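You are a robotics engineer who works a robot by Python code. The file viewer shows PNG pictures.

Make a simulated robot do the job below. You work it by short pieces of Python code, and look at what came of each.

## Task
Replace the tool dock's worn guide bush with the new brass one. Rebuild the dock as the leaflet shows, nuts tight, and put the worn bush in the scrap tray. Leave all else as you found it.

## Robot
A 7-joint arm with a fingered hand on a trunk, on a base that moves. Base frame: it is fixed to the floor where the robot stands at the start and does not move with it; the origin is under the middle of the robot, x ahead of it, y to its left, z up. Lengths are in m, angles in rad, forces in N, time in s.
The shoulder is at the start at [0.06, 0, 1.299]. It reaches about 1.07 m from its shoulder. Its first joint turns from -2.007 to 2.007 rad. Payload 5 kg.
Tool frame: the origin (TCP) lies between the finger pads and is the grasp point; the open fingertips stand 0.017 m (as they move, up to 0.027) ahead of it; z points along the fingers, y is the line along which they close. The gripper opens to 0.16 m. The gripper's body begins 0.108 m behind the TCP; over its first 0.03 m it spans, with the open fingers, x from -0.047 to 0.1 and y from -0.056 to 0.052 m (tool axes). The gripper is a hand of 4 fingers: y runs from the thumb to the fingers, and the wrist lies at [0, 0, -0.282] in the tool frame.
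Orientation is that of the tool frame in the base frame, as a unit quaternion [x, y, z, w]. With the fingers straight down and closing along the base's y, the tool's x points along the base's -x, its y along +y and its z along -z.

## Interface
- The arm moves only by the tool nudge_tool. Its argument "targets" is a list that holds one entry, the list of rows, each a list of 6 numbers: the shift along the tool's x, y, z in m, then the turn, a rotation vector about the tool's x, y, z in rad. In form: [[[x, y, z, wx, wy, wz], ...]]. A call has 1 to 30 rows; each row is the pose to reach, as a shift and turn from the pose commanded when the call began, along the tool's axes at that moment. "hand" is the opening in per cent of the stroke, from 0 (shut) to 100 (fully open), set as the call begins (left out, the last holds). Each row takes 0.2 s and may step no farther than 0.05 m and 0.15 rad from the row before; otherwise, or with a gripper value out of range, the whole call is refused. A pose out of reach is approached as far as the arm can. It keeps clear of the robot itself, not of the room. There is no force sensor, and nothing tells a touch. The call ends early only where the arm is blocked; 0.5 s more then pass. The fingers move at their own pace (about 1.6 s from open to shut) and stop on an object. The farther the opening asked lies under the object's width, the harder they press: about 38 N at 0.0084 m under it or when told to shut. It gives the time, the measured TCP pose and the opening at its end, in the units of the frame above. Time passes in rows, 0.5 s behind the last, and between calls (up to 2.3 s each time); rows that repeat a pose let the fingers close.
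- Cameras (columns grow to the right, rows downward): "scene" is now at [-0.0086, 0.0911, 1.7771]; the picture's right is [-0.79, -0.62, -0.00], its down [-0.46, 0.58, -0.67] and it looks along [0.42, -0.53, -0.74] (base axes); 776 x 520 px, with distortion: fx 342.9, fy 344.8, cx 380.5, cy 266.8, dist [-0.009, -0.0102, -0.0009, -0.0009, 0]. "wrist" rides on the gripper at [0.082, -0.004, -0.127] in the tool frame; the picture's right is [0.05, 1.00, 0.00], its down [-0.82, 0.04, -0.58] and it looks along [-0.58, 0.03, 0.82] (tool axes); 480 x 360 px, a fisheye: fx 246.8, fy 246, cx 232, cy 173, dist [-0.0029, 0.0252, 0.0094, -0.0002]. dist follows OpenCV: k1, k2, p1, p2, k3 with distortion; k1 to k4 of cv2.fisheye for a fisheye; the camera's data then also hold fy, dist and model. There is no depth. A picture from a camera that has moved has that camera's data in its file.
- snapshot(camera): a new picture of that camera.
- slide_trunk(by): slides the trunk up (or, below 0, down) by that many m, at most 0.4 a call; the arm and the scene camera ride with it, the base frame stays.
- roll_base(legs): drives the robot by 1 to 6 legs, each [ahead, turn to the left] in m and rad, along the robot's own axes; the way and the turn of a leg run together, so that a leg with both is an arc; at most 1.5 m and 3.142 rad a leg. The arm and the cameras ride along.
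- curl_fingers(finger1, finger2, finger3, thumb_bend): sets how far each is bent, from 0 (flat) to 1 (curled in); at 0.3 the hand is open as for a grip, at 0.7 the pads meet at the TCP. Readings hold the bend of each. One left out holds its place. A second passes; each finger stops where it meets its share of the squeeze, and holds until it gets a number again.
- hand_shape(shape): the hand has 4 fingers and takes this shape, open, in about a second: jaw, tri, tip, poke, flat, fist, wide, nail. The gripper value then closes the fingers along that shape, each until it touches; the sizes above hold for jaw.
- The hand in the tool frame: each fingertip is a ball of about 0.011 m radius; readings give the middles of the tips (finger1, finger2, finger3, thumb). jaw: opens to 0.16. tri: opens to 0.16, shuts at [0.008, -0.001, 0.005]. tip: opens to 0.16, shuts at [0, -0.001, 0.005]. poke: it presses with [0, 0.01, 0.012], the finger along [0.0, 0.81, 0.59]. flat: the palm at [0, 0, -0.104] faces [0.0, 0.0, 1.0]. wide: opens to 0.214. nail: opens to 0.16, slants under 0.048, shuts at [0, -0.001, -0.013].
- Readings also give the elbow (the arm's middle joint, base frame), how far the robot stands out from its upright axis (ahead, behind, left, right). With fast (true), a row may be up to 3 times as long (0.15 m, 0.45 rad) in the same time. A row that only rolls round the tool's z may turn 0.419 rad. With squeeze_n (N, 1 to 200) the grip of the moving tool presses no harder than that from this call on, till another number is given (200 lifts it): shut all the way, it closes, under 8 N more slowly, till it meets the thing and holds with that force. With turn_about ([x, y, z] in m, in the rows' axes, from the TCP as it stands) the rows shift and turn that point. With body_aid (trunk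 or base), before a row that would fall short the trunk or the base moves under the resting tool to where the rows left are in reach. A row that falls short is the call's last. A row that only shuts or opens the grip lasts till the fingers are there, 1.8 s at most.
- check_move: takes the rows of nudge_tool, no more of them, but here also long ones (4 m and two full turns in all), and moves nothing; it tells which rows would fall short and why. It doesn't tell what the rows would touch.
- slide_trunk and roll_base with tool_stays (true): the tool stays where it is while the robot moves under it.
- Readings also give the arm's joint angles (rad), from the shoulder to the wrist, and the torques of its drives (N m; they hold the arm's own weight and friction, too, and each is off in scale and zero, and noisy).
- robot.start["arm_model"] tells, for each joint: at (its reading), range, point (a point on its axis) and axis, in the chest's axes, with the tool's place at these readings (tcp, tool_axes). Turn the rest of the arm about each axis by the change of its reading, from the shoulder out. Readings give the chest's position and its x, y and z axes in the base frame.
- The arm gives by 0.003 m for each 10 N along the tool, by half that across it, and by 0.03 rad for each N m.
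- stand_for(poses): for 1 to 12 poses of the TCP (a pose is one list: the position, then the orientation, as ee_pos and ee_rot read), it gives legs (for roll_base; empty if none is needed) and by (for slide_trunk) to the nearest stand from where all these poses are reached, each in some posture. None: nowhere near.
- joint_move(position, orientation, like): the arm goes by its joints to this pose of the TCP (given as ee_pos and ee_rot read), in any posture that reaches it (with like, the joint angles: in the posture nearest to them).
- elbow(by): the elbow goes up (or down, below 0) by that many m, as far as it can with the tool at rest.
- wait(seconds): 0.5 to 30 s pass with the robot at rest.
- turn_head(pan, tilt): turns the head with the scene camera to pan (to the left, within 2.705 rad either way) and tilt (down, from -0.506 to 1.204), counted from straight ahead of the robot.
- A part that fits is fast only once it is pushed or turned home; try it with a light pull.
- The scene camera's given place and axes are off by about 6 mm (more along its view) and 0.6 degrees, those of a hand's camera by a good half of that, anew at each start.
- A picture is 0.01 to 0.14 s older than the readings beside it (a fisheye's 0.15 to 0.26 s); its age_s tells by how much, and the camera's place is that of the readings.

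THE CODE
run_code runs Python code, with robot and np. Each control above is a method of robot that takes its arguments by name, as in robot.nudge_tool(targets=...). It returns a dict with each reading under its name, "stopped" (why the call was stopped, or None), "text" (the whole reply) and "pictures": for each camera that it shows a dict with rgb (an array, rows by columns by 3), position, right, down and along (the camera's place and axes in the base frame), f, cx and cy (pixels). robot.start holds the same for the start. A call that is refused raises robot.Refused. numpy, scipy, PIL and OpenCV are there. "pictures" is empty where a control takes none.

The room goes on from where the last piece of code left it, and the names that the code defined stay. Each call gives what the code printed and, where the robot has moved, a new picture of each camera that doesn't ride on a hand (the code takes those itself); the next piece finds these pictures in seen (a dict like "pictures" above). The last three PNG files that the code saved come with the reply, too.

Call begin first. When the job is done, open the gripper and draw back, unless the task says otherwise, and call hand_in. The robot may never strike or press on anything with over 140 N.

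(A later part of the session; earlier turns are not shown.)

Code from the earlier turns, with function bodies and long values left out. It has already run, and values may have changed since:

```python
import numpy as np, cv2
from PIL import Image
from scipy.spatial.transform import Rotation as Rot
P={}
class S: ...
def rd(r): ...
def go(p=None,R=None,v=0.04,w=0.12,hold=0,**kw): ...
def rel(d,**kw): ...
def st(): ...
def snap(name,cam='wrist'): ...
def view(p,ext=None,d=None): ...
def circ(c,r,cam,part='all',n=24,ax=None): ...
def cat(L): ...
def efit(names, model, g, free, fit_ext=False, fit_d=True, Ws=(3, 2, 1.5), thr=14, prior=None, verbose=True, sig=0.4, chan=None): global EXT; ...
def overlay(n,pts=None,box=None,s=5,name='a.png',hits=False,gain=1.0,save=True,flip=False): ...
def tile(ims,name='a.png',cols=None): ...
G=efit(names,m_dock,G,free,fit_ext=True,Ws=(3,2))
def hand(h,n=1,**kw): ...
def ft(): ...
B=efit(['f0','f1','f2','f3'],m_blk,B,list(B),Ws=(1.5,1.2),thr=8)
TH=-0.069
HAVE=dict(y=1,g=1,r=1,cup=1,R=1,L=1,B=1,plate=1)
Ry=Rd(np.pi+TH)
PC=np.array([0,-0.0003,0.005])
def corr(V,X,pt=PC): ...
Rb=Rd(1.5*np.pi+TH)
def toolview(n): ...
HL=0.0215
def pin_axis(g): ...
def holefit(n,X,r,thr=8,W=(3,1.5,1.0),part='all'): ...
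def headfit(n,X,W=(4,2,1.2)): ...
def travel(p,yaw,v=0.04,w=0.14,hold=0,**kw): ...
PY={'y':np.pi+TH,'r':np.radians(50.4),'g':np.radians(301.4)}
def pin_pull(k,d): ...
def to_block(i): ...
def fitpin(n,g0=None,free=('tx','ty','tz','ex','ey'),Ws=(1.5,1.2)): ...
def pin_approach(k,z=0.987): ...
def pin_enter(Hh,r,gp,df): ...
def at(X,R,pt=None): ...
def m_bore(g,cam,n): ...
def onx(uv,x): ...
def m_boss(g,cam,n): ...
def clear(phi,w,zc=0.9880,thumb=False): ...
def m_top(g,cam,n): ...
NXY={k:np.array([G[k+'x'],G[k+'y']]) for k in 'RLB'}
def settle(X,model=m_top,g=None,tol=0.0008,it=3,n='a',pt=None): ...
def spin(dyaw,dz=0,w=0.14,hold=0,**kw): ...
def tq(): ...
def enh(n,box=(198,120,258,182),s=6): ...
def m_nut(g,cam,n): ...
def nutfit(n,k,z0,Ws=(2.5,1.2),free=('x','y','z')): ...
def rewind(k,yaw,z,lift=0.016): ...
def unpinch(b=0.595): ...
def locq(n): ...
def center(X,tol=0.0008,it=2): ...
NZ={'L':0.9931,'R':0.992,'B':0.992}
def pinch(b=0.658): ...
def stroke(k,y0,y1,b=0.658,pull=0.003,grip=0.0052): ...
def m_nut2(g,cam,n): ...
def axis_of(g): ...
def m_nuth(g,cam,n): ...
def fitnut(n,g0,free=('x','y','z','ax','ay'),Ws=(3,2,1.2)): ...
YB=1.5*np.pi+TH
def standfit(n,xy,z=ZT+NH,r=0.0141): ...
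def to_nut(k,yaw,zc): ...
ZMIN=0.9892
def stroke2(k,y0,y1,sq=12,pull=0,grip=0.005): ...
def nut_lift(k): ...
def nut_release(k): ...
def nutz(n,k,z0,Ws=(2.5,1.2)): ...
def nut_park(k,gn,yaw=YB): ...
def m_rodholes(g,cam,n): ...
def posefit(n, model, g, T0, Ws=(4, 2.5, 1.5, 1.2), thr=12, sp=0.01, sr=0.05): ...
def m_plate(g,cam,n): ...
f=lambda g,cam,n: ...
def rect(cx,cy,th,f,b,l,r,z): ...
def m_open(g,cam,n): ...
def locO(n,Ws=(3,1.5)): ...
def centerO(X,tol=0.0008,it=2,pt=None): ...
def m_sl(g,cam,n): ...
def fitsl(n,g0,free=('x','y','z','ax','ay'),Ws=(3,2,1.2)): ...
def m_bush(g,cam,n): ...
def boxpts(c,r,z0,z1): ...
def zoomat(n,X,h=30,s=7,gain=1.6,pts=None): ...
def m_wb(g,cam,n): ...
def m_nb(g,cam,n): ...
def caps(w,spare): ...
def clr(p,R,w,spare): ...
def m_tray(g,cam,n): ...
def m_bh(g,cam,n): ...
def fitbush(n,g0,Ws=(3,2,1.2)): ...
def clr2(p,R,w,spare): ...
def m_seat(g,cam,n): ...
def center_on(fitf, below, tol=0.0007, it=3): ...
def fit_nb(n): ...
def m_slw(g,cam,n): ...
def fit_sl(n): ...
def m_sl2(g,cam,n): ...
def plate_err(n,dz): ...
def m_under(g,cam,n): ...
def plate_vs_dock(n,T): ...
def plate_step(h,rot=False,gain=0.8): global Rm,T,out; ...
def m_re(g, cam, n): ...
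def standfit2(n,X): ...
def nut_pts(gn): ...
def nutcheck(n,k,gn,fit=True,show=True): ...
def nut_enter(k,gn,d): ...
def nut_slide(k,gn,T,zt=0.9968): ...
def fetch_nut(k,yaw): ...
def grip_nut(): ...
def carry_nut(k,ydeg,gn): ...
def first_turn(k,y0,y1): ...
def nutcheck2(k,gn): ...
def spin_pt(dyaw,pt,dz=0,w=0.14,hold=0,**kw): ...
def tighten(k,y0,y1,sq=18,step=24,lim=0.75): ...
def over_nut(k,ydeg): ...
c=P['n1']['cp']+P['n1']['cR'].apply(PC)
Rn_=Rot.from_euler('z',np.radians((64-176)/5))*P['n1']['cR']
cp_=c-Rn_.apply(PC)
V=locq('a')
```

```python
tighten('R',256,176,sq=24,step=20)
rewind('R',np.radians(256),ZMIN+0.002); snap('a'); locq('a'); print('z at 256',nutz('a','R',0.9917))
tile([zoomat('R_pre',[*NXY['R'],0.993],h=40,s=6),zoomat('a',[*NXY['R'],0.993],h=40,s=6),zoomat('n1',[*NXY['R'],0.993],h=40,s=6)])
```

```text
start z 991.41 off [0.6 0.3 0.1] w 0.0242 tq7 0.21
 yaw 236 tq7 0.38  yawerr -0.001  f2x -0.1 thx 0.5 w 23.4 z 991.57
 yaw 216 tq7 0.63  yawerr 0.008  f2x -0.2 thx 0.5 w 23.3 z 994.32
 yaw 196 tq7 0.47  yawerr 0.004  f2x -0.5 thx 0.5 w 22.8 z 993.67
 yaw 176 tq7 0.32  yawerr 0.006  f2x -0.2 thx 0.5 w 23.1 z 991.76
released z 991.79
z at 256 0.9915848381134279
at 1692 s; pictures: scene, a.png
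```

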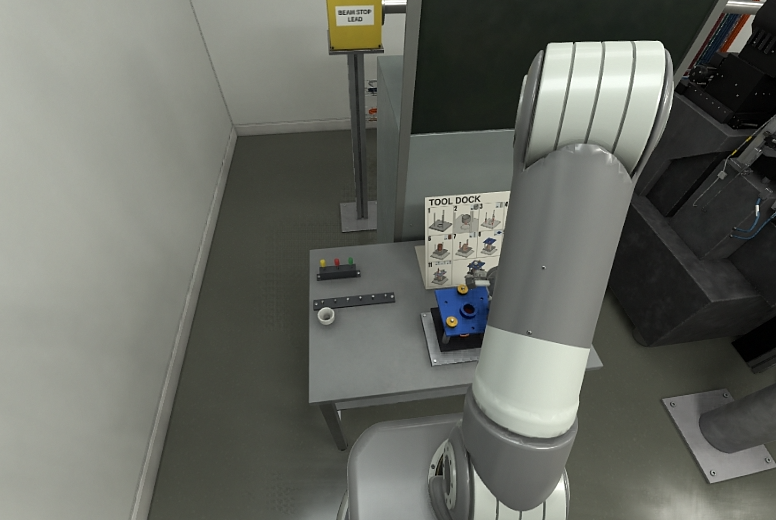

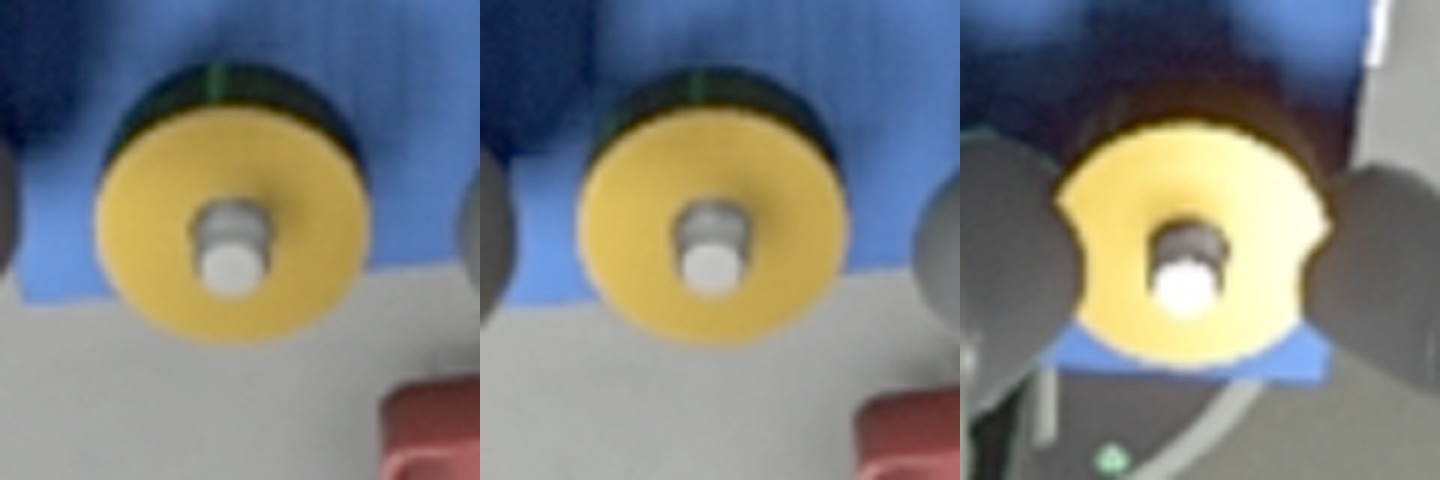

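```python
for k in 'RLB': HAVE[k]=1
rel([0,0,0.02],v=0.008); rel([0,0,1.09-S.cp[2]],v=0.04); hand(46,n=1,squeeze_n=10)
YY=np.pi+TH; travel(at([0.835,0.262,1.09],Ry),YY,v=0.03)
go(at([0.835,0.262,0.905],Ry),Ry,v=0.02,hold=5); st(); ft(); snap('c')
def cupfit(n,X,W=(5,2.5,1.2)):
    def f(g,cam,n):
        top=np.array([g['x'],g['y'],g['z']])
        return cat([circ(top,0.024,cam,(np.pi-1.25,np.pi+1.25),20),circ(top,0.024,cam,(-1.1,1.1),14)])
    g=efit([n],f,dict(x=X[0],y=X[1],z=X[2]),['x','y','z'],fit_d=False,Ws=W,thr=8); return np.array([g['x'],g['y'],g['z']])
X=cupfit('c',[0.835,0.262,0.859])
Image.fromarray(cv2.resize(P['c']['rgb'],None,fx=2,fy=2,interpolation=cv2.INTER_CUBIC)).save('b.png')
tile([zoomat('c',X,h=55,s=6,gain=1,pts=circ(X,0.024,view(P['c'])['position'])[0]),overlay('cup_up',None,s=5,box=(160,90,300,230),save=False)])
```

```text
t 1701.0 p [0.8329 0.2621 0.9105] err mm [-2.1  0.4  0.5] rot err [-0.    -0.    -0.003] w 0.0725 q [-0.799, 0.939, -0.44, 1.726, 0.447, 0.723, 1.361]
w 0.0725 bend [0.02, 0.52, 0.05, 0.51] [[29.3, 123.5, -13.5], [0.1, 47.0, 5.8], [-30.1, 118.6, -10.6], [0.0, -49.2, 4.5]]
n [34] rms 0.31 x=833.4(0.2) y=261.7(0.1) z=857.3(0.5)
at 1701 s; pictures: scene, b.png, a.png
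```

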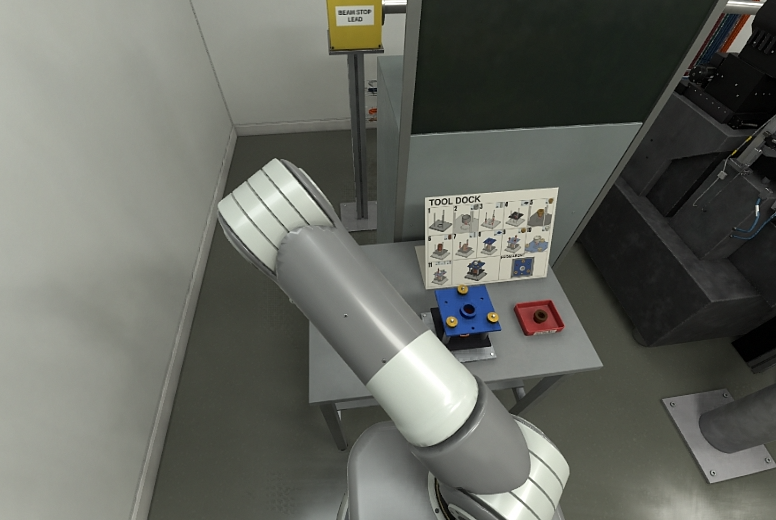

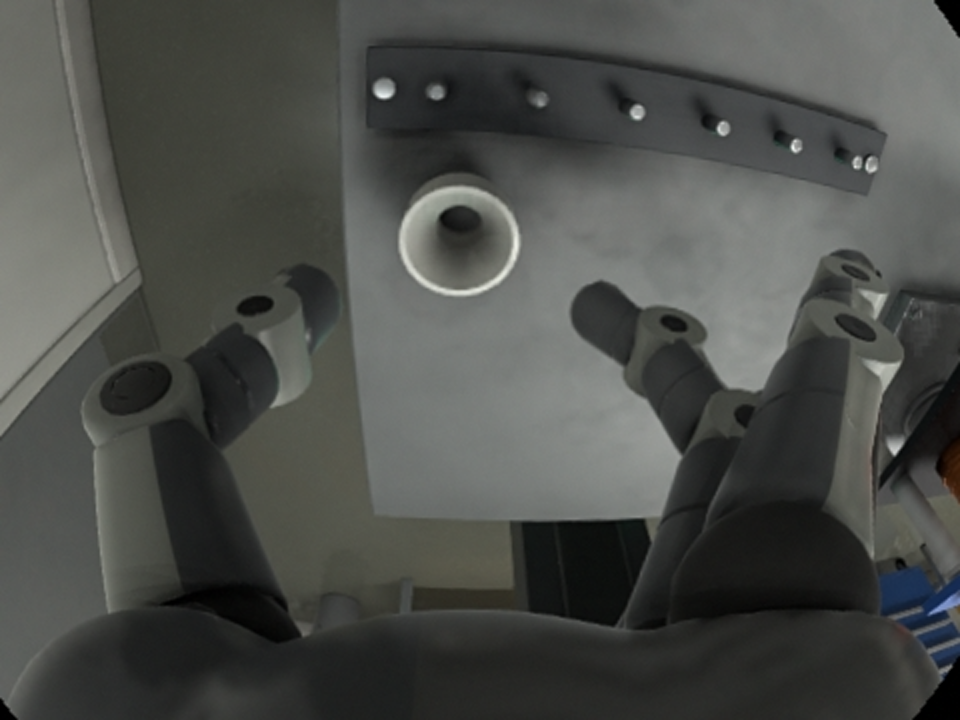

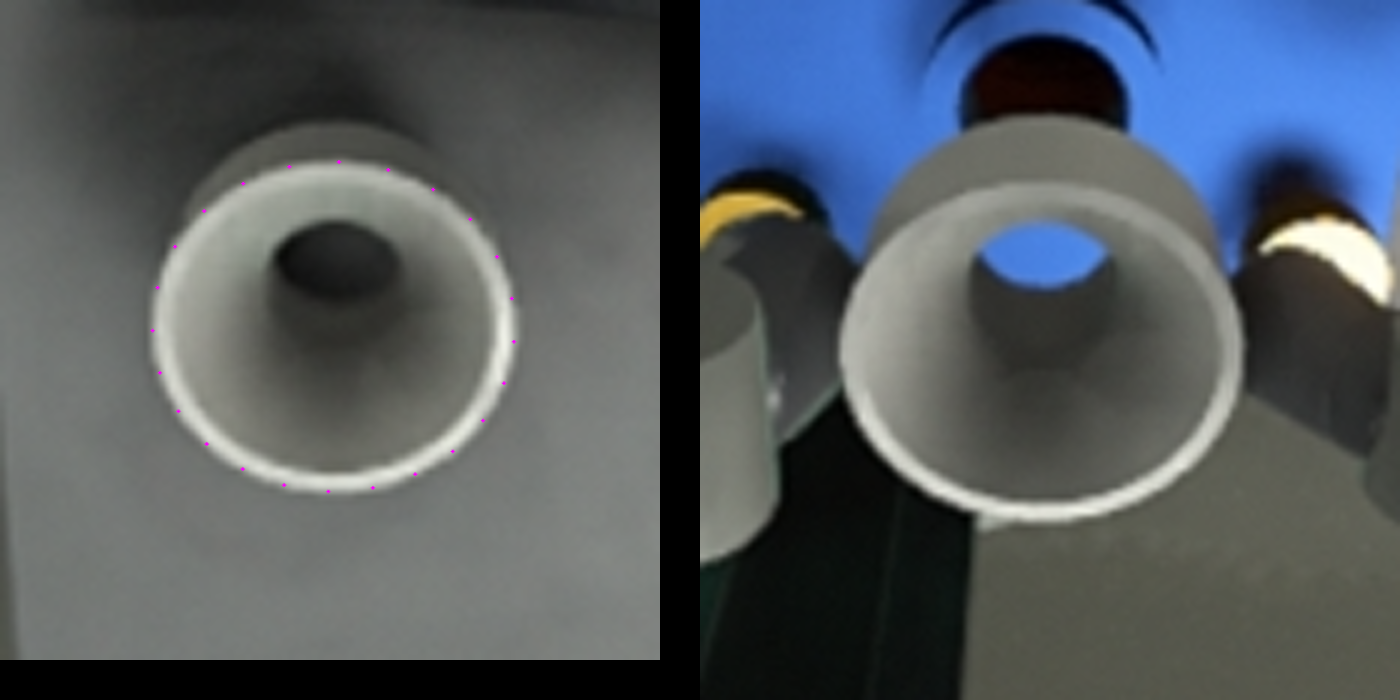

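```python
go(at(X+[0,0,0.010],Ry),v=0.01,hold=4); snap('a'); X=cupfit('a',X); V=view(P['a']); d=corr(V,X+[0,0,0.010],PC); print(d*1e3)
rel([d[0]*0.75,d[1]*0.75,d[2]-0.019],v=0.005,hold=4)
V,X=center_on(lambda n: cupfit(n,X),0.009); st(); P['cup_pre']=P['a']
hand(0,n=1,squeeze_n=10); hand(0,n=4); ft(); st()
rel([0,0,0.006],v=0.002,hold=2); rel([0,0,0.03],v=0.008,hold=3); ft(); snap('b')
CH=0.020
def m_cuph(g,cam,n):
    top=np.array([g['x'],g['y'],g['z']]); a=axis_of(g)
    return cat([circ(top,0.024,cam,(-1.1,1.1),14,a),circ(top,0.024,cam,(np.pi-1.3,np.pi+1.3),18,a),circ(top+a*g['h'],0.024,cam,(-1.0,1.0),14,a),circ(top+a*0.038,g['ri'],cam,(np.pi-0.9,np.pi+0.9),10,a)])
def fitcup(n,g0,free=('x','y','z','ax','ay'),Ws=(3,2,1.2)):
    t=toolview(n); return efit([t],m_cuph,g0,list(free),fit_d=False,Ws=Ws,thr=7,prior={'x':0.002})
g0=dict(x=0,y=-0.0003,z=-0.004,ax=0,ay=0,h=0.020,ri=0.0105)
gc0=fitcup('cup_pre',g0,('x','y','z','h','ri'),Ws=(5,3,1.5)); gc=fitcup('b',gc0); print(axis_of(gc))
bx=(160,90,300,230)
tile([overlay('cup_pre_T',m_cuph(gc0,view(P['cup_pre_T'])['position'],'b')[0],s=5,box=bx,save=False),overlay('b_T',m_cuph(gc,view(P['b_T'])['position'],'b')[0],s=5,box=bx,save=False)])
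```

```text
n [34] rms 0.32 x=832.8(0.2) y=260.9(0.1) z=858.2(0.3)
[ 0.6004  0.3381 -0.2406]
n [34] rms 0.36 x=832.5(0.2) y=260.8(0.1) z=857.8(0.3)
  left [-0.1 -1.  -0.1]
n [34] rms 0.33 x=832.7(0.2) y=260.9(0.1) z=857.3(0.3)
  left [ 0.2 -0.1  0.1]
t 1705.3 p [0.8326 0.2604 0.8526] err mm [-1.2 -0.5 -0.4] rot err [-0.    -0.    -0.003] w 0.0725 q [-0.757, 1.052, -0.386, 1.676, 0.513, 0.639, 1.353]
w 0.0431 bend [0.27, 0.59, 0.16, 0.59] [[30.8, 95.0, 4.6], [-0.3, 32.3, 6.3], [-29.6, 106.6, -0.6], [1.0, -34.0, 4.1]]
t 1709.1 p [0.8348 0.2596 0.8535] err mm [ 1.  -1.3  0.5] rot err [-0.    -0.    -0.003] w 0.0431 q [-0.756, 1.052, -0.387, 1.674, 0.511, 0.641, 1.351]
w 0.0431 bend [0.27, 0.59, 0.16, 0.59] [[30.8, 95.0, 4.6], [-0.3, 32.3, 6.3], [-29.6, 106.6, -0.6], [1.0, -34.0, 4.1]]
n [55] rms 0.38 x=0.2(0.2) y=-0.2(0.1) z=-4.1(0.3) h=20.2(0.4) ri=10.3(0.1)
n [46] rms 0.42 x=0.2(0.2) y=0.7(0.1) z=-4.5(0.3) ax=-0.1(0.3) ay=-1.3(0.5)
[-0.0012 -0.0132  0.9999]
at 1712 s; pictures: scene, a.png
```

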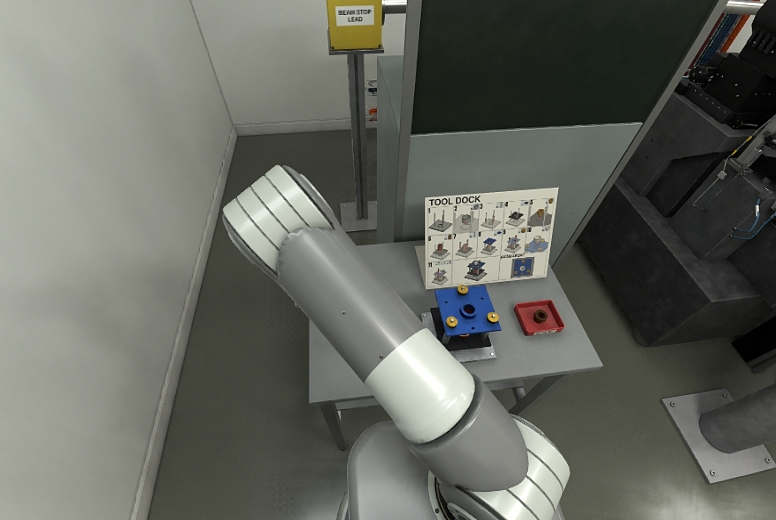

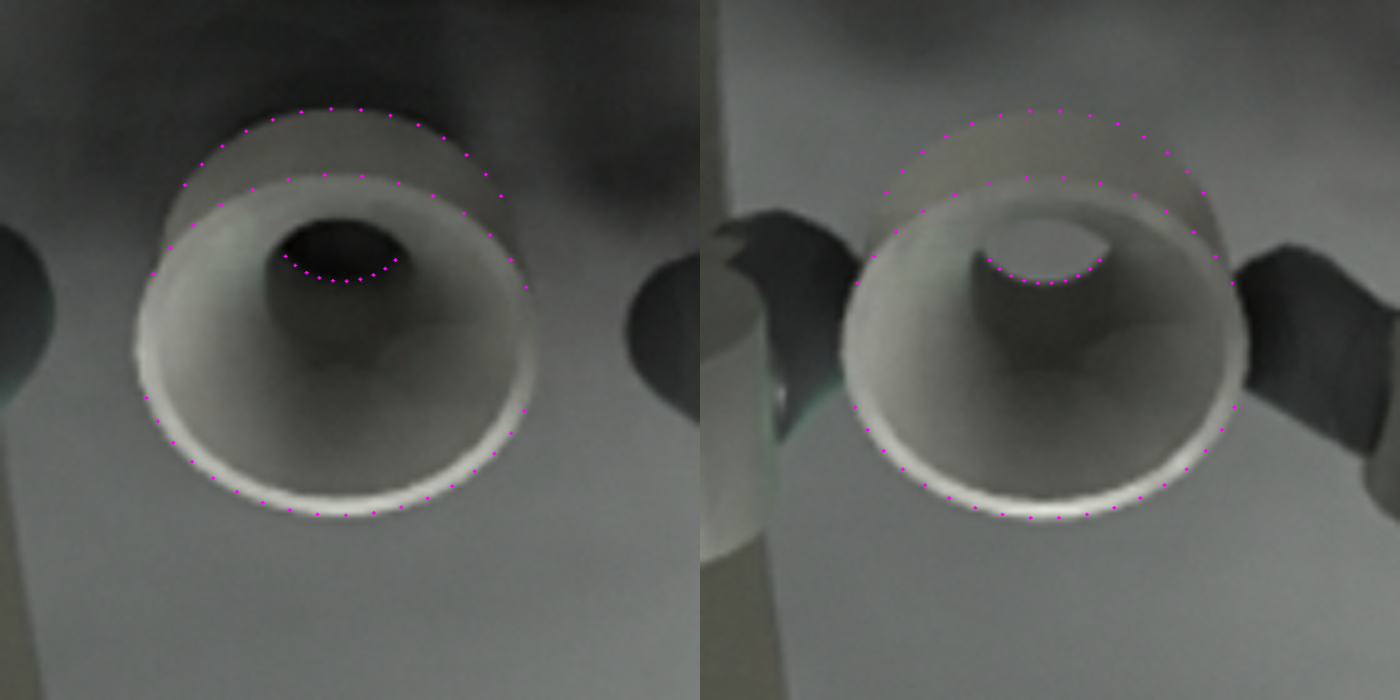

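```python
rel([0,0,1.10-S.cp[2]],v=0.03)
def cup_pts(g):
    top=np.array([g['x'],g['y'],g['z']]); a=axis_of(g); return top,a,top+a*0.038
CB=np.array([G['ux'],G['uy'],0.9906]); top,a,bot=cup_pts(gc)
travel(at([CB[0],CB[1],1.06],Ry,bot),YY,v=0.03)
go(at(CB+[0,0,0.03],Ry,bot),v=0.01,hold=5); ft(); st()
def cupcheck(gc,fit=True):
    snap('a'); V=locq('a')
    if fit: gc=fitcup('a',gc)
    top,a,bot=cup_pts(gc); T=V['tp']+V['tR'].apply(top); Bt=V['tp']+V['tR'].apply(bot); d=CB-Bt
    print('top',T,'bottom->bore',np.round(d*1e3,1),'top off',np.round((CB-T)[:2]*1e3,1),'hits',len(P['a']['hits']),np.round(P['a']['d']*1e3,1))
    overlay('a',np.vstack([m_top(G,V['position'],'a')[0],circ(T,0.024,V['position'])[0]]),s=3,box=(80,0,400,260),name='a.png')
    return gc,d,T,V
gc,d,T,V=cupcheck(gc)
```

```text
w 0.0431 bend [0.27, 0.59, 0.16, 0.59] [[30.8, 95.0, 4.6], [-0.3, 32.3, 6.3], [-29.6, 106.6, -0.6], [1.0, -34.0, 4.1]]
t 1720.5 p [ 0.6977 -0.114   1.0557] err mm [-2.2 -1.5  1.6] rot err [-0.004  0.    -0.001] w 0.0431 q [-0.29, 0.44, -0.693, 2.206, 0.274, 0.742, 0.627]
n [56] rms 0.43 x=0.5(0.1) y=0.8(0.1) z=-4.7(0.3) ax=-0.2(0.3) ay=-1.6(0.5)
top [ 0.6984 -0.1145  1.0608] bottom->bore [  1.7   1.2 -32.2] top off [1.6 1.8] hits 111 [ 0.3 -0.1 -0.3  2.4  0.4  1.8]
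at 1721 s; pictures: scene, a.png
```

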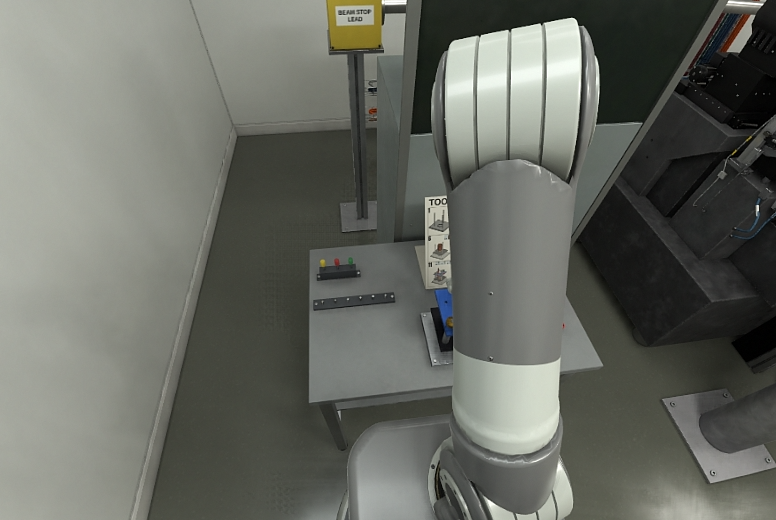

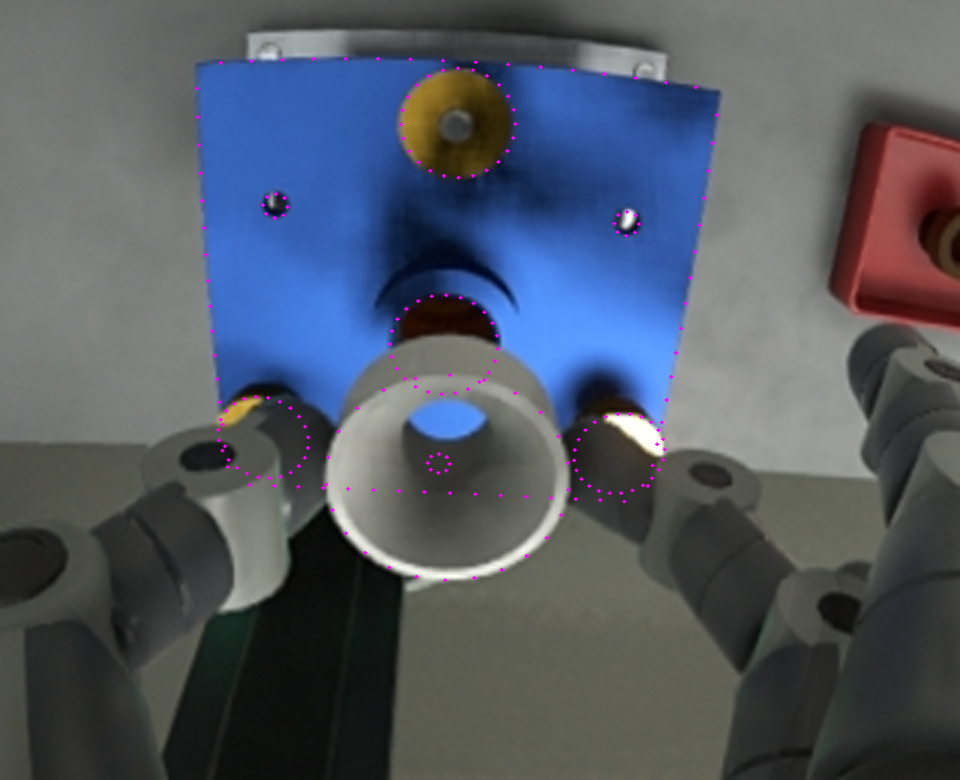

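```python
Hh=holefit('a',CB,0.015,part=(-1.3,1.3)); print((Hh-CB)*1e3)
CB[:2]=0.5*(CB[:2]+Hh[:2]); d=d+np.r_[0.5*(Hh-np.array([G['ux'],G['uy'],0.9906]))[:2],0]
for it in range(7):
    dz=max(d[2]+0.003,-0.012) if d[2]<-0.0035 else 0
    rel([d[0]*0.6,d[1]*0.6,dz],v=0.003,hold=4); gc,d,T,V=cupcheck(gc,fit=False)
    if np.linalg.norm(d[:2])<0.0006 and d[2]>-0.005: break
st()
```

```text
n [16] rms 0.72 x=700.2(0.2) y=-113.4(0.2)
[ 0.1168 -0.7266  0.    ]
top [ 0.701  -0.1128  1.0479] bottom->bore [ -0.8  -0.8 -19.3] top off [-0.9 -0.3] hits 99 [-0.2  0.7  0.3  3.4  0.6 -0.1]
top [ 0.6996 -0.1115  1.0375] bottom->bore [ 0.6 -2.1 -8.9] top off [ 0.5 -1.5] hits 102 [-0.1  0.3  0.4  2.2  1.3 -1.7]
top [ 0.7008 -0.1128  1.0307] bottom->bore [-0.6 -0.8 -2.1] top off [-0.7 -0.2] hits 96 [ 0.1  0.  -0.2  4.   1.6  0. ]
top [ 0.7003 -0.1127  1.0302] bottom->bore [-0.  -0.9 -1.6] top off [-0.2 -0.3] hits 96 [ 0.1  0.1 -0.2  3.5  2.1 -0.3]
top [ 0.7002 -0.1137  1.0299] bottom->bore [ 0.1  0.  -1.3] top off [-0.1  0.6] hits 97 [ 0.1  0.2 -0.2  3.7  1.5 -0.6]
t 1728.0 p [ 0.6998 -0.1133  1.0245] err mm [-0.7  1.4  0.3] rot err [-0.004  0.    -0.001] w 0.0426 q [-0.232, 0.506, -0.628, 2.208, 0.368, 0.67, 0.585]
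at 1728 s; pictures: scene, a.png
```

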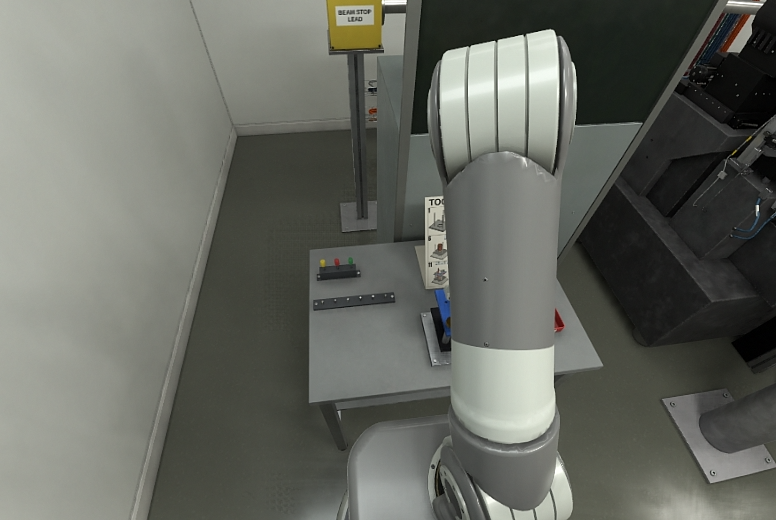

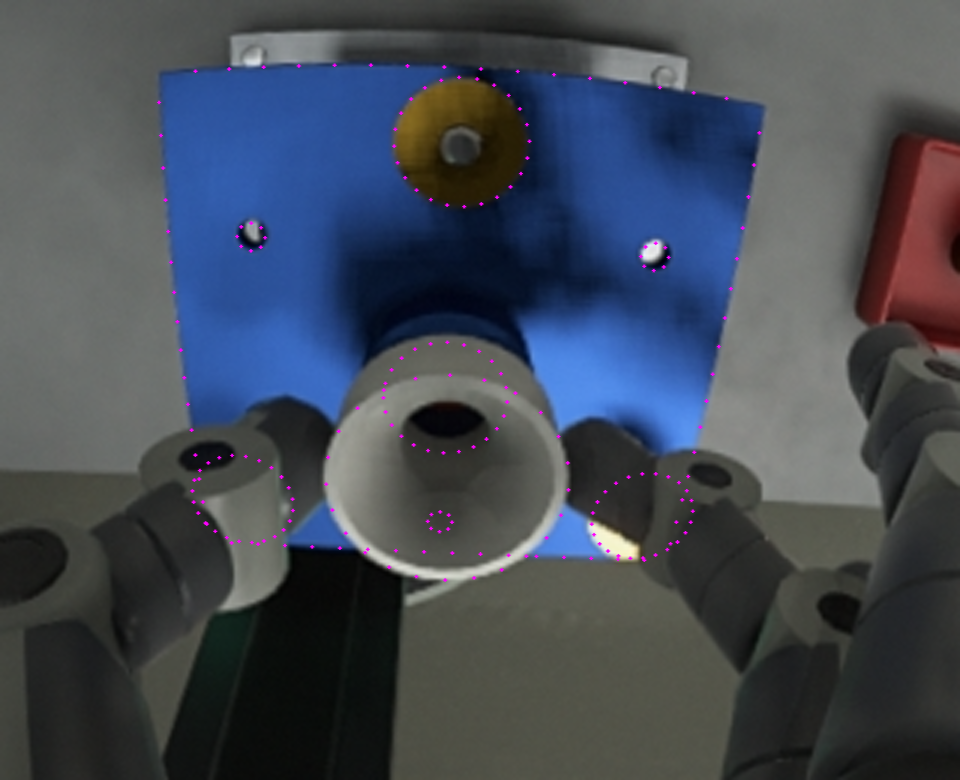

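```python
gc,d,T,V=cupcheck(gc); zc0=gc['z']
for it in range(7):
    zt=1.0108; dz=max(zt-T[2],-0.004); z0=T[2]
    rel([d[0]*0.4,d[1]*0.4,dz],v=0.0015,hold=3); gc,d,T,V=cupcheck(gc)
    if T[2]<zt+0.0007 or gc['z']<zc0-0.0012 or z0-T[2]<-dz*0.3: break
st(); ft()
```

```text
n [56] rms 0.39 x=0.7(0.1) y=0.5(0.1) z=-5.0(0.3) ax=0.4(0.3) ay=-0.6(0.5)
top [ 0.7004 -0.1134  1.0301] bottom->bore [-0.4  0.1 -1.5] top off [-0.3  0.3] hits 97 [ 0.1  0.2 -0.4  3.5  1.5 -0.7]
n [55] rms 0.43 x=1.0(0.1) y=-0.6(0.1) z=-5.0(0.3) ax=0.1(0.3) ay=0.3(0.5)
top [ 0.701  -0.1126  1.0266] bottom->bore [-0.9 -0.4  2. ] top off [-0.9 -0.5] hits 100 [ 0.7  1.4  0.3  4.5  1.6 -0.6]
n [34] rms 0.78 x=0.7(0.3) y=-1.2(0.1) z=-2.4(0.5) ax=-0.3(0.4) ay=0.6(0.5)
top [ 0.6991 -0.1134  1.0204] bottom->bore [1.2 0.6 8.2] top off [1.  0.4] hits 104 [-0.   0.9  0.5  4.5  2.1 -0.1]
n [26] rms 0.72 x=3.4(0.3) y=-1.4(0.2) z=-6.8(0.7) ax=-4.7(0.5) ay=1.0(0.6)
top [ 0.7024 -0.1127  1.0204] bottom->bore [-0.4 -0.1  8.1] top off [-2.3 -0.3] hits 102 [-0.1  1.1  0.3  5.2  2.1  1.8]
t 1732.3 p [ 0.6995 -0.1158  1.0128] err mm [-1.1 -1.2  0.6] rot err [-0.004  0.    -0.001] w 0.0381 q [-0.206, 0.531, -0.602, 2.21, 0.403, 0.644, 0.565]
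w 0.0381 bend [0.21, 0.62, 0.21, 0.6] [[30.6, 102.3, 0.8], [0.5, 27.8, 4.9], [-29.9, 101.6, 0.6], [0.0, -31.7, 4.1]]
at 1732 s; pictures: scene, a.png
```

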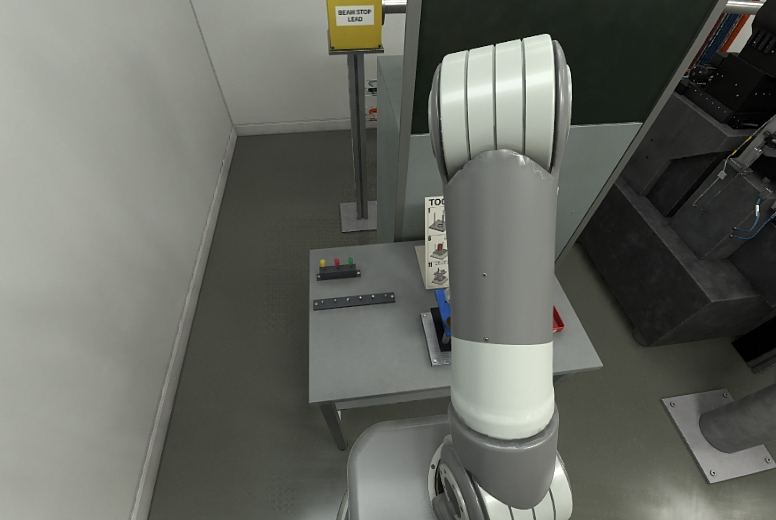

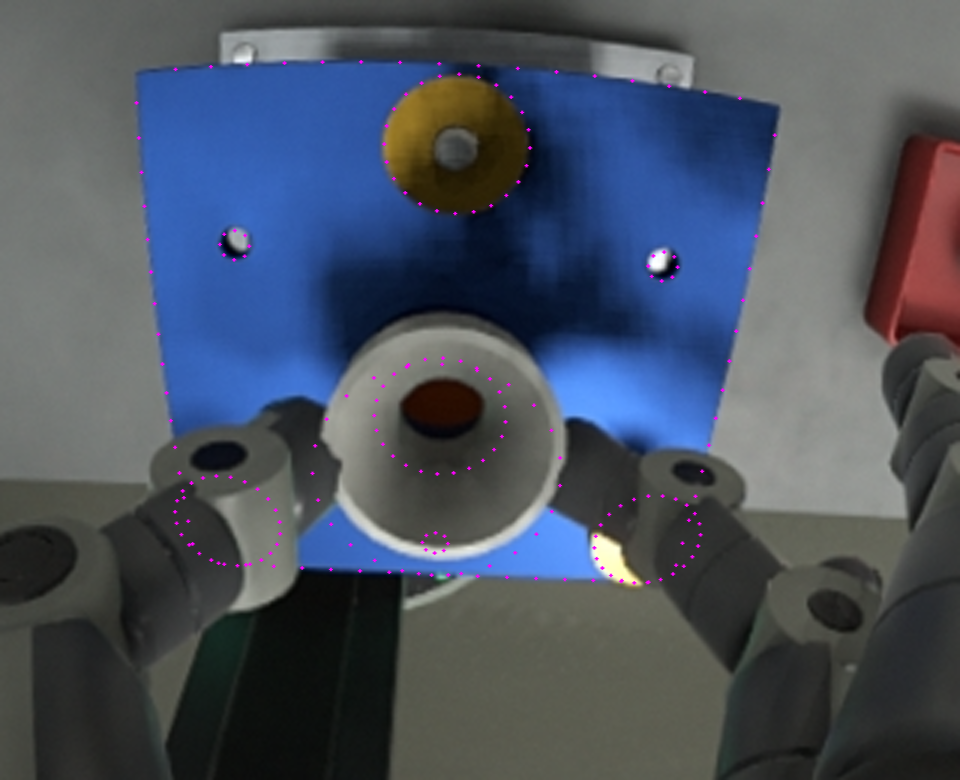

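```python
best=None
for ax in (-0.012,-0.018,-0.024,-0.03):
  for x in (0.006,0.009):
    g=fitcup('a',dict(gc,x=x,y=-0.001,z=-0.006,ax=ax,ay=0),Ws=(6,4,2.5,1.2)); nh=len(P['a_T']['hits'])
    if best is None or nh>best[0]: best=(nh,g)
g=best[1]; top,a,bot=cup_pts(g); V=view(P['a']); print(g, 'top',V['tp']+V['tR'].apply(top),'bot',V['tp']+V['tR'].apply(bot),'axis',V['tR'].apply(a))
bx=(165,85,295,215)
tile([overlay('a',None,s=5,box=bx,save=False,gain=1.4),overlay('a_T',m_cuph(g,view(P['a_T'])['position'],'b')[0],s=5,box=bx,save=False,gain=1.4)]); tq()
```

```text
n [55] rms 0.52 x=7.4(0.1) y=-0.2(0.1) z=-2.2(0.2) ax=-19.5(0.3) ay=-1.8(0.5)
n [55] rms 0.53 x=7.5(0.1) y=-0.3(0.1) z=-2.2(0.2) ax=-19.5(0.3) ay=-1.7(0.5)
n [55] rms 0.52 x=7.4(0.1) y=-0.3(0.1) z=-2.2(0.2) ax=-19.5(0.3) ay=-1.7(0.5)
n [55] rms 0.52 x=7.5(0.1) y=-0.3(0.1) z=-2.2(0.2) ax=-19.5(0.3) ay=-1.7(0.5)
n [39] rms 0.81 x=6.1(0.7) y=-0.3(0.2) z=1.2(1.3) ax=-35.5(0.7) ay=-1.5(2.4)
n [55] rms 0.52 x=7.5(0.1) y=-0.3(0.1) z=-2.2(0.2) ax=-19.5(0.3) ay=-1.7(0.5)
n [25] rms 0.80 x=9.8(0.4) y=-0.2(0.2) z=-9.5(0.8) ax=-33.7(0.7) ay=5.9(1.4)
n [55] rms 0.52 x=7.5(0.1) y=-0.2(0.1) z=-2.2(0.2) ax=-19.5(0.3) ay=-1.8(0.5)
{'x': np.float64(0.007449813292326779), 'y': np.float64(-0.0002446614823705462), 'z': np.float64(-0.002217076801668007), 'ax': np.float64(-0.019524329244598605), 'ay': np.float64(-0.0018179448350391081), 'h': np.float64(0.020202790839936365), 'ri': np.float64(0.010342524601946863)} top [ 0.7064 -0.1142  1.0158] bot [ 0.6989 -0.1129  0.9786] axis [-0.1966  0.0327 -0.9799]
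tq [-0.91, -18.62, -3.38, -7.14, -0.14, -0.37, 0.13]
at 1732 s; pictures: a.png
```

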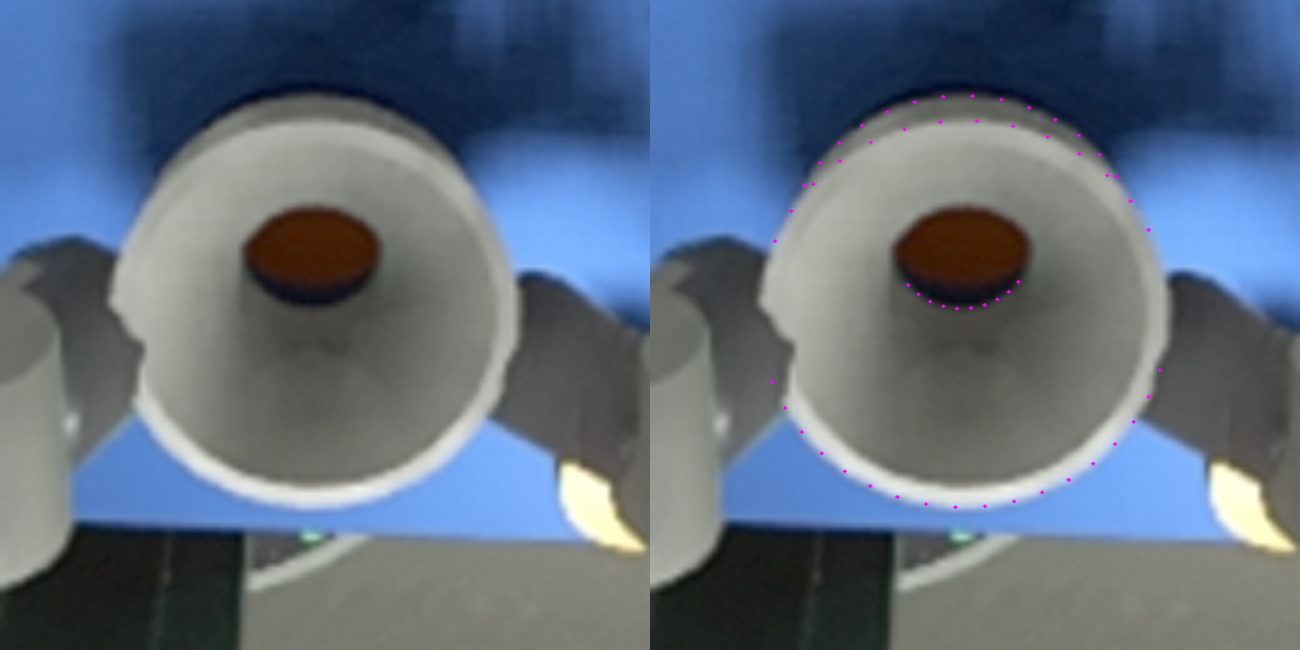

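```python
hand(44,n=5); snap('a'); V=locq('a'); ft()
g=fitcup('a',dict(gc,x=0.001,y=-0.001,z=0.0025,ax=0,ay=0),Ws=(6,4,2.5,1.2)); top,a,bot=cup_pts(g); print('top',V['tp']+V['tR'].apply(top),'axis',V['tR'].apply(a))
tile([overlay('a',None,s=5,box=bx,save=False,gain=1.4),overlay('a_T',m_cuph(g,view(P['a_T'])['position'],'b')[0],s=5,box=bx,save=False,gain=1.4)])
```

```text
w 0.0696 bend [0.02, 0.53, 0.05, 0.52] [[30.0, 125.5, -15.2], [0.3, 45.0, 7.7], [-29.7, 120.2, -10.3], [-0.4, -48.3, 4.7]]
n [56] rms 0.36 x=1.8(0.1) y=-0.6(0.1) z=3.4(0.3) ax=0.1(0.3) ay=-0.7(0.5)
top [ 0.7011 -0.1141  1.0102] axis [-0.0009  0.0089 -1.    ]
at 1735 s; pictures: scene, a.png
```

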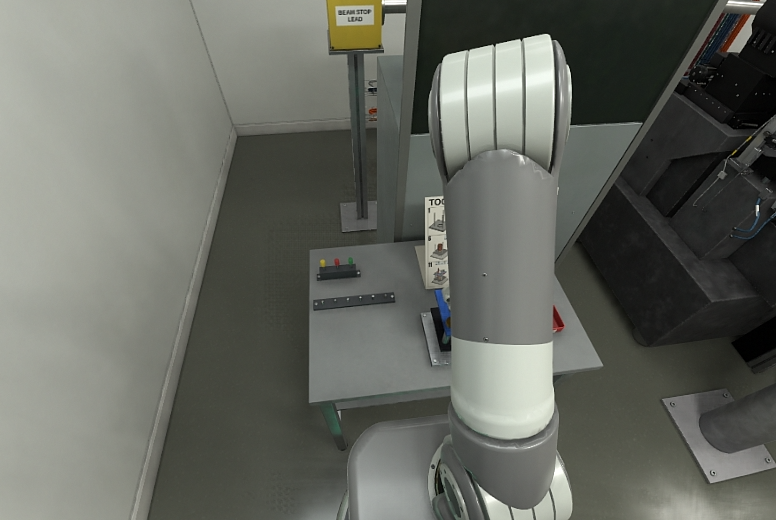

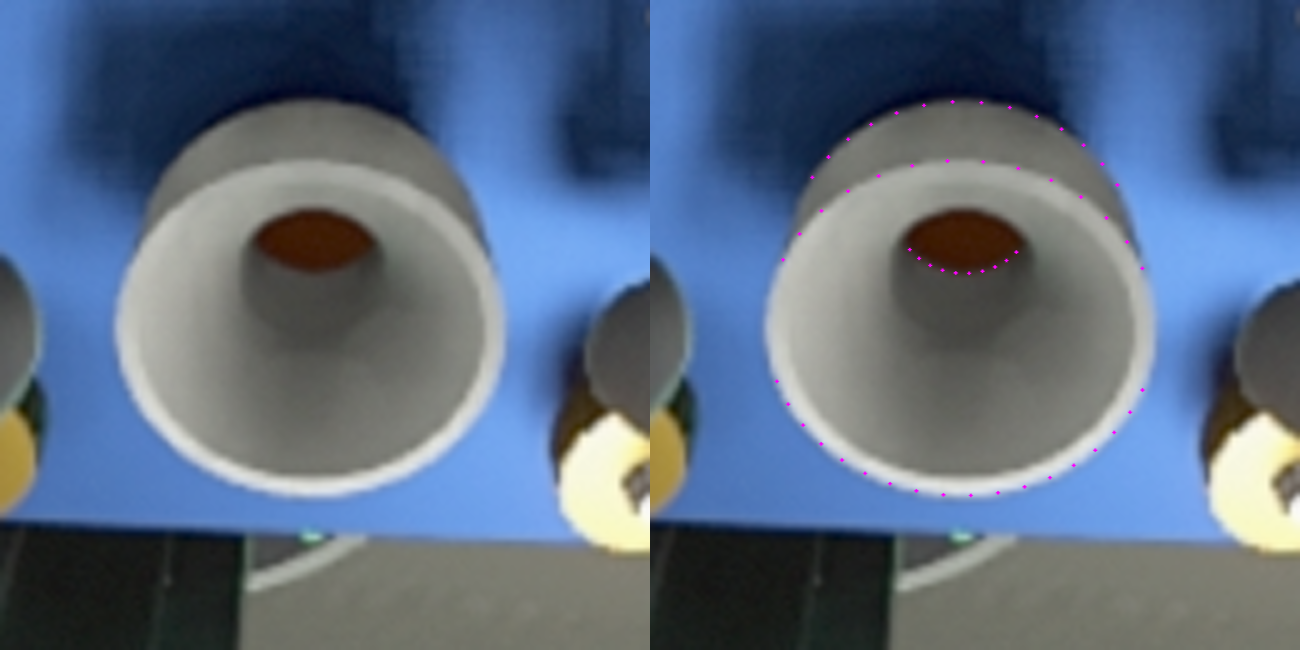

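```python
HAVE['cup']=1
PINX={'y':np.array([1.0003,0.2514,0.907]),'r':np.array([0.9972,0.2067,0.907]),'g':np.array([0.9941,0.1621,0.907])}
print(HL,B,PY)
def fetch_pin(k):
    X=PINX[k].copy()
    rel([0,0,0.02],v=0.008); rel([0,0,1.11-S.cp[2]],v=0.03); hand(22,n=1,squeeze_n=10)
    travel([0.80,0.08,1.11],(S.yaw+YB)/2,v=0.03); travel(at([X[0],X[1],1.03],Rb),YB,v=0.03)
    go(at(X+[0,0,0.025],Rb),Rb,v=0.015,hold=5); st(); snap('c'); X=headfit('c',X); V=view(P['c']); d=corr(V,X+[0,0,0.025],PC); print(X,d*1e3)
    Image.fromarray(cv2.resize(P['c']['rgb'],None,fx=2,fy=2,interpolation=cv2.INTER_CUBIC)).save('b.png')
    tile([zoomat('c',X,h=40,s=7,gain=1.2,pts=np.vstack([circ(X,0.007,V['position'])[0],circ(X-[0,0,HL],0.007,V['position'],'near')[0]]))])
    return X,d
X,d=fetch_pin('y')
```

```text
0.0215 {'z': np.float64(0.8605614913850715), 'r': np.float64(0.0034269262290169107), 'sz': np.float64(0.8436268306367857), 'sr': np.float64(0.0028562011011491486), 'x1': np.float64(1.000332887117592), 'y1': np.float64(0.25142086989573464), 'sx1': np.float64(0.8917866290794667), 'sy1': np.float64(0.2687323749379431), 'x2': np.float64(0.9972012608772507), 'y2': np.float64(0.20668644185584084), 'sx2': np.float64(0.8891278888554605), 'sy2': np.float64(0.2290205212310118), 'x3': np.float64(0.9941290277558269), 'y3': np.float64(0.1621022987542006), 'sx3': np.float64(0.8864154996602198), 'sy3': np.float64(0.1893698350927782)} {'y': 3.072592653589793, 'r': np.float64(0.8796459430051421), 'g': np.float64(5.260422365510909)}
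t 1746.5 p [1.0018 0.2512 0.9393] err mm [ 1.2 -0.2  2.3] rot err [-0.004 -0.001 -0.003] w 0.0343 q [-0.461, 1.171, -0.199, 1.016, -0.093, 1.141, -0.065]
n [26] rms 0.77 x=1001.1(0.1) y=251.9(0.5) z=906.8(1.1)
[1.0011 0.2519 0.9068] [-0.9413  1.5528 -2.8481]
at 1747 s; pictures: scene, b.png, a.png
```

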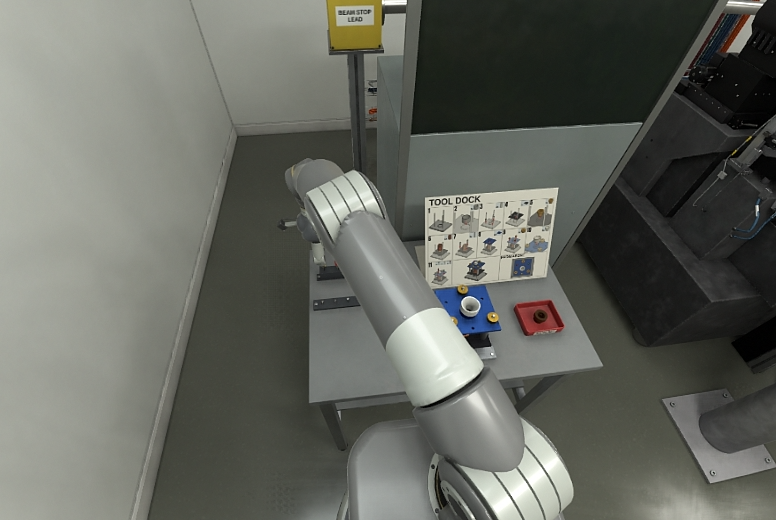

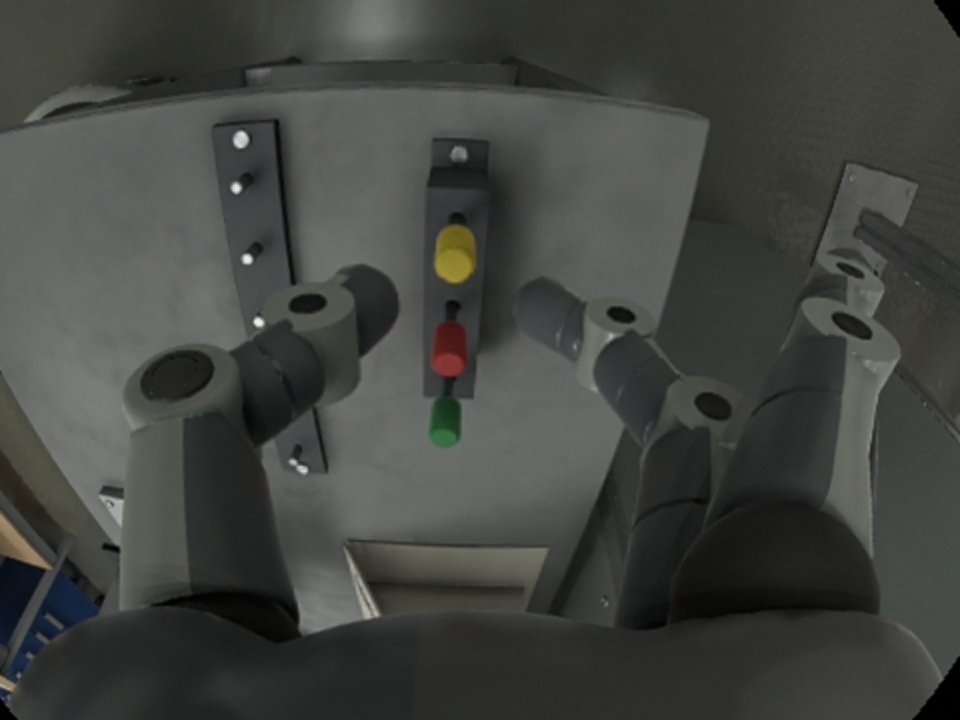

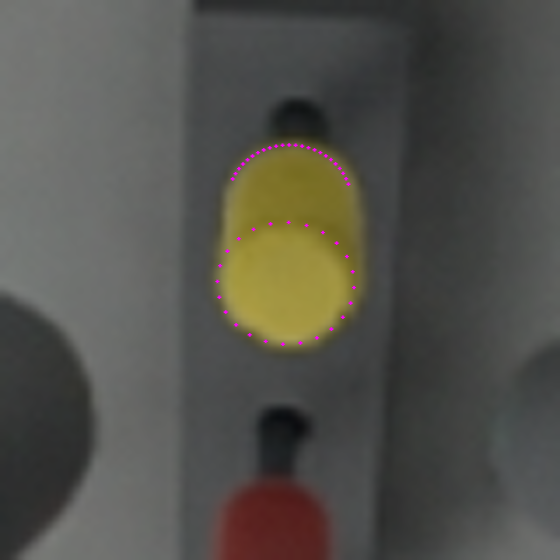

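```python
def grip_pin(k,X,d):
    rel([d[0]*0.75,d[1]*0.75,d[2]-0.020],v=0.006,hold=4); snap('a'); X=headfit('a',X); V=view(P['a']); d=corr(V,X-[0,0,0.007],PC); print(d*1e3)
    rel([d[0]*0.7,d[1]*0.7,d[2]],v=0.004,hold=4)
    V,X=center_on(lambda n: headfit(n,X),0.007,tol=0.0006); st()
    hand(0,n=1,squeeze_n=10); hand(0,n=4); ft(); snap('c')
    rel([0,0,0.012],v=0.002,hold=3); snap('b'); ft()
    bx=(200,90,260,190)
    tile([overlay(n,None,s=7,box=bx,save=False,gain=1.3) for n in 'acb'])
grip_pin('y',X,d)
```

```text
n [31] rms 0.73 x=1001.1(0.1) y=252.8(0.4) z=908.9(0.7)
[-0.0543  1.0695 -9.2867]
n [30] rms 0.71 x=1001.5(0.1) y=252.9(0.4) z=908.9(0.7)
  left [1.2 2.2 1.1]
n [27] rms 0.65 x=1001.4(0.1) y=253.4(0.4) z=909.1(0.7)
  left [ 0.7  0.1 -1.5]
n [29] rms 0.62 x=1001.4(0.1) y=253.3(0.4) z=910.5(0.7)
  left [0.5 0.2 0.1]
t 1751.9 p [1.0006 0.253  0.9079] err mm [-0.7 -2.   3.4] rot err [-0.003 -0.003 -0.003] w 0.0343 q [-0.459, 1.225, -0.192, 0.993, -0.08, 1.101, -0.047]
w 0.0111 bend [0.17, 0.69, 0.27, 0.66] [[29.9, 104.9, 0.1], [0.1, 14.0, 5.4], [-30.0, 94.4, 3.9], [0.4, -18.9, 4.0]]
w 0.0111 bend [0.17, 0.69, 0.27, 0.66] [[29.9, 104.9, 0.1], [0.1, 14.0, 5.4], [-30.0, 94.4, 3.9], [0.4, -18.9, 4.0]]
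at 1757 s; pictures: scene, a.png
```

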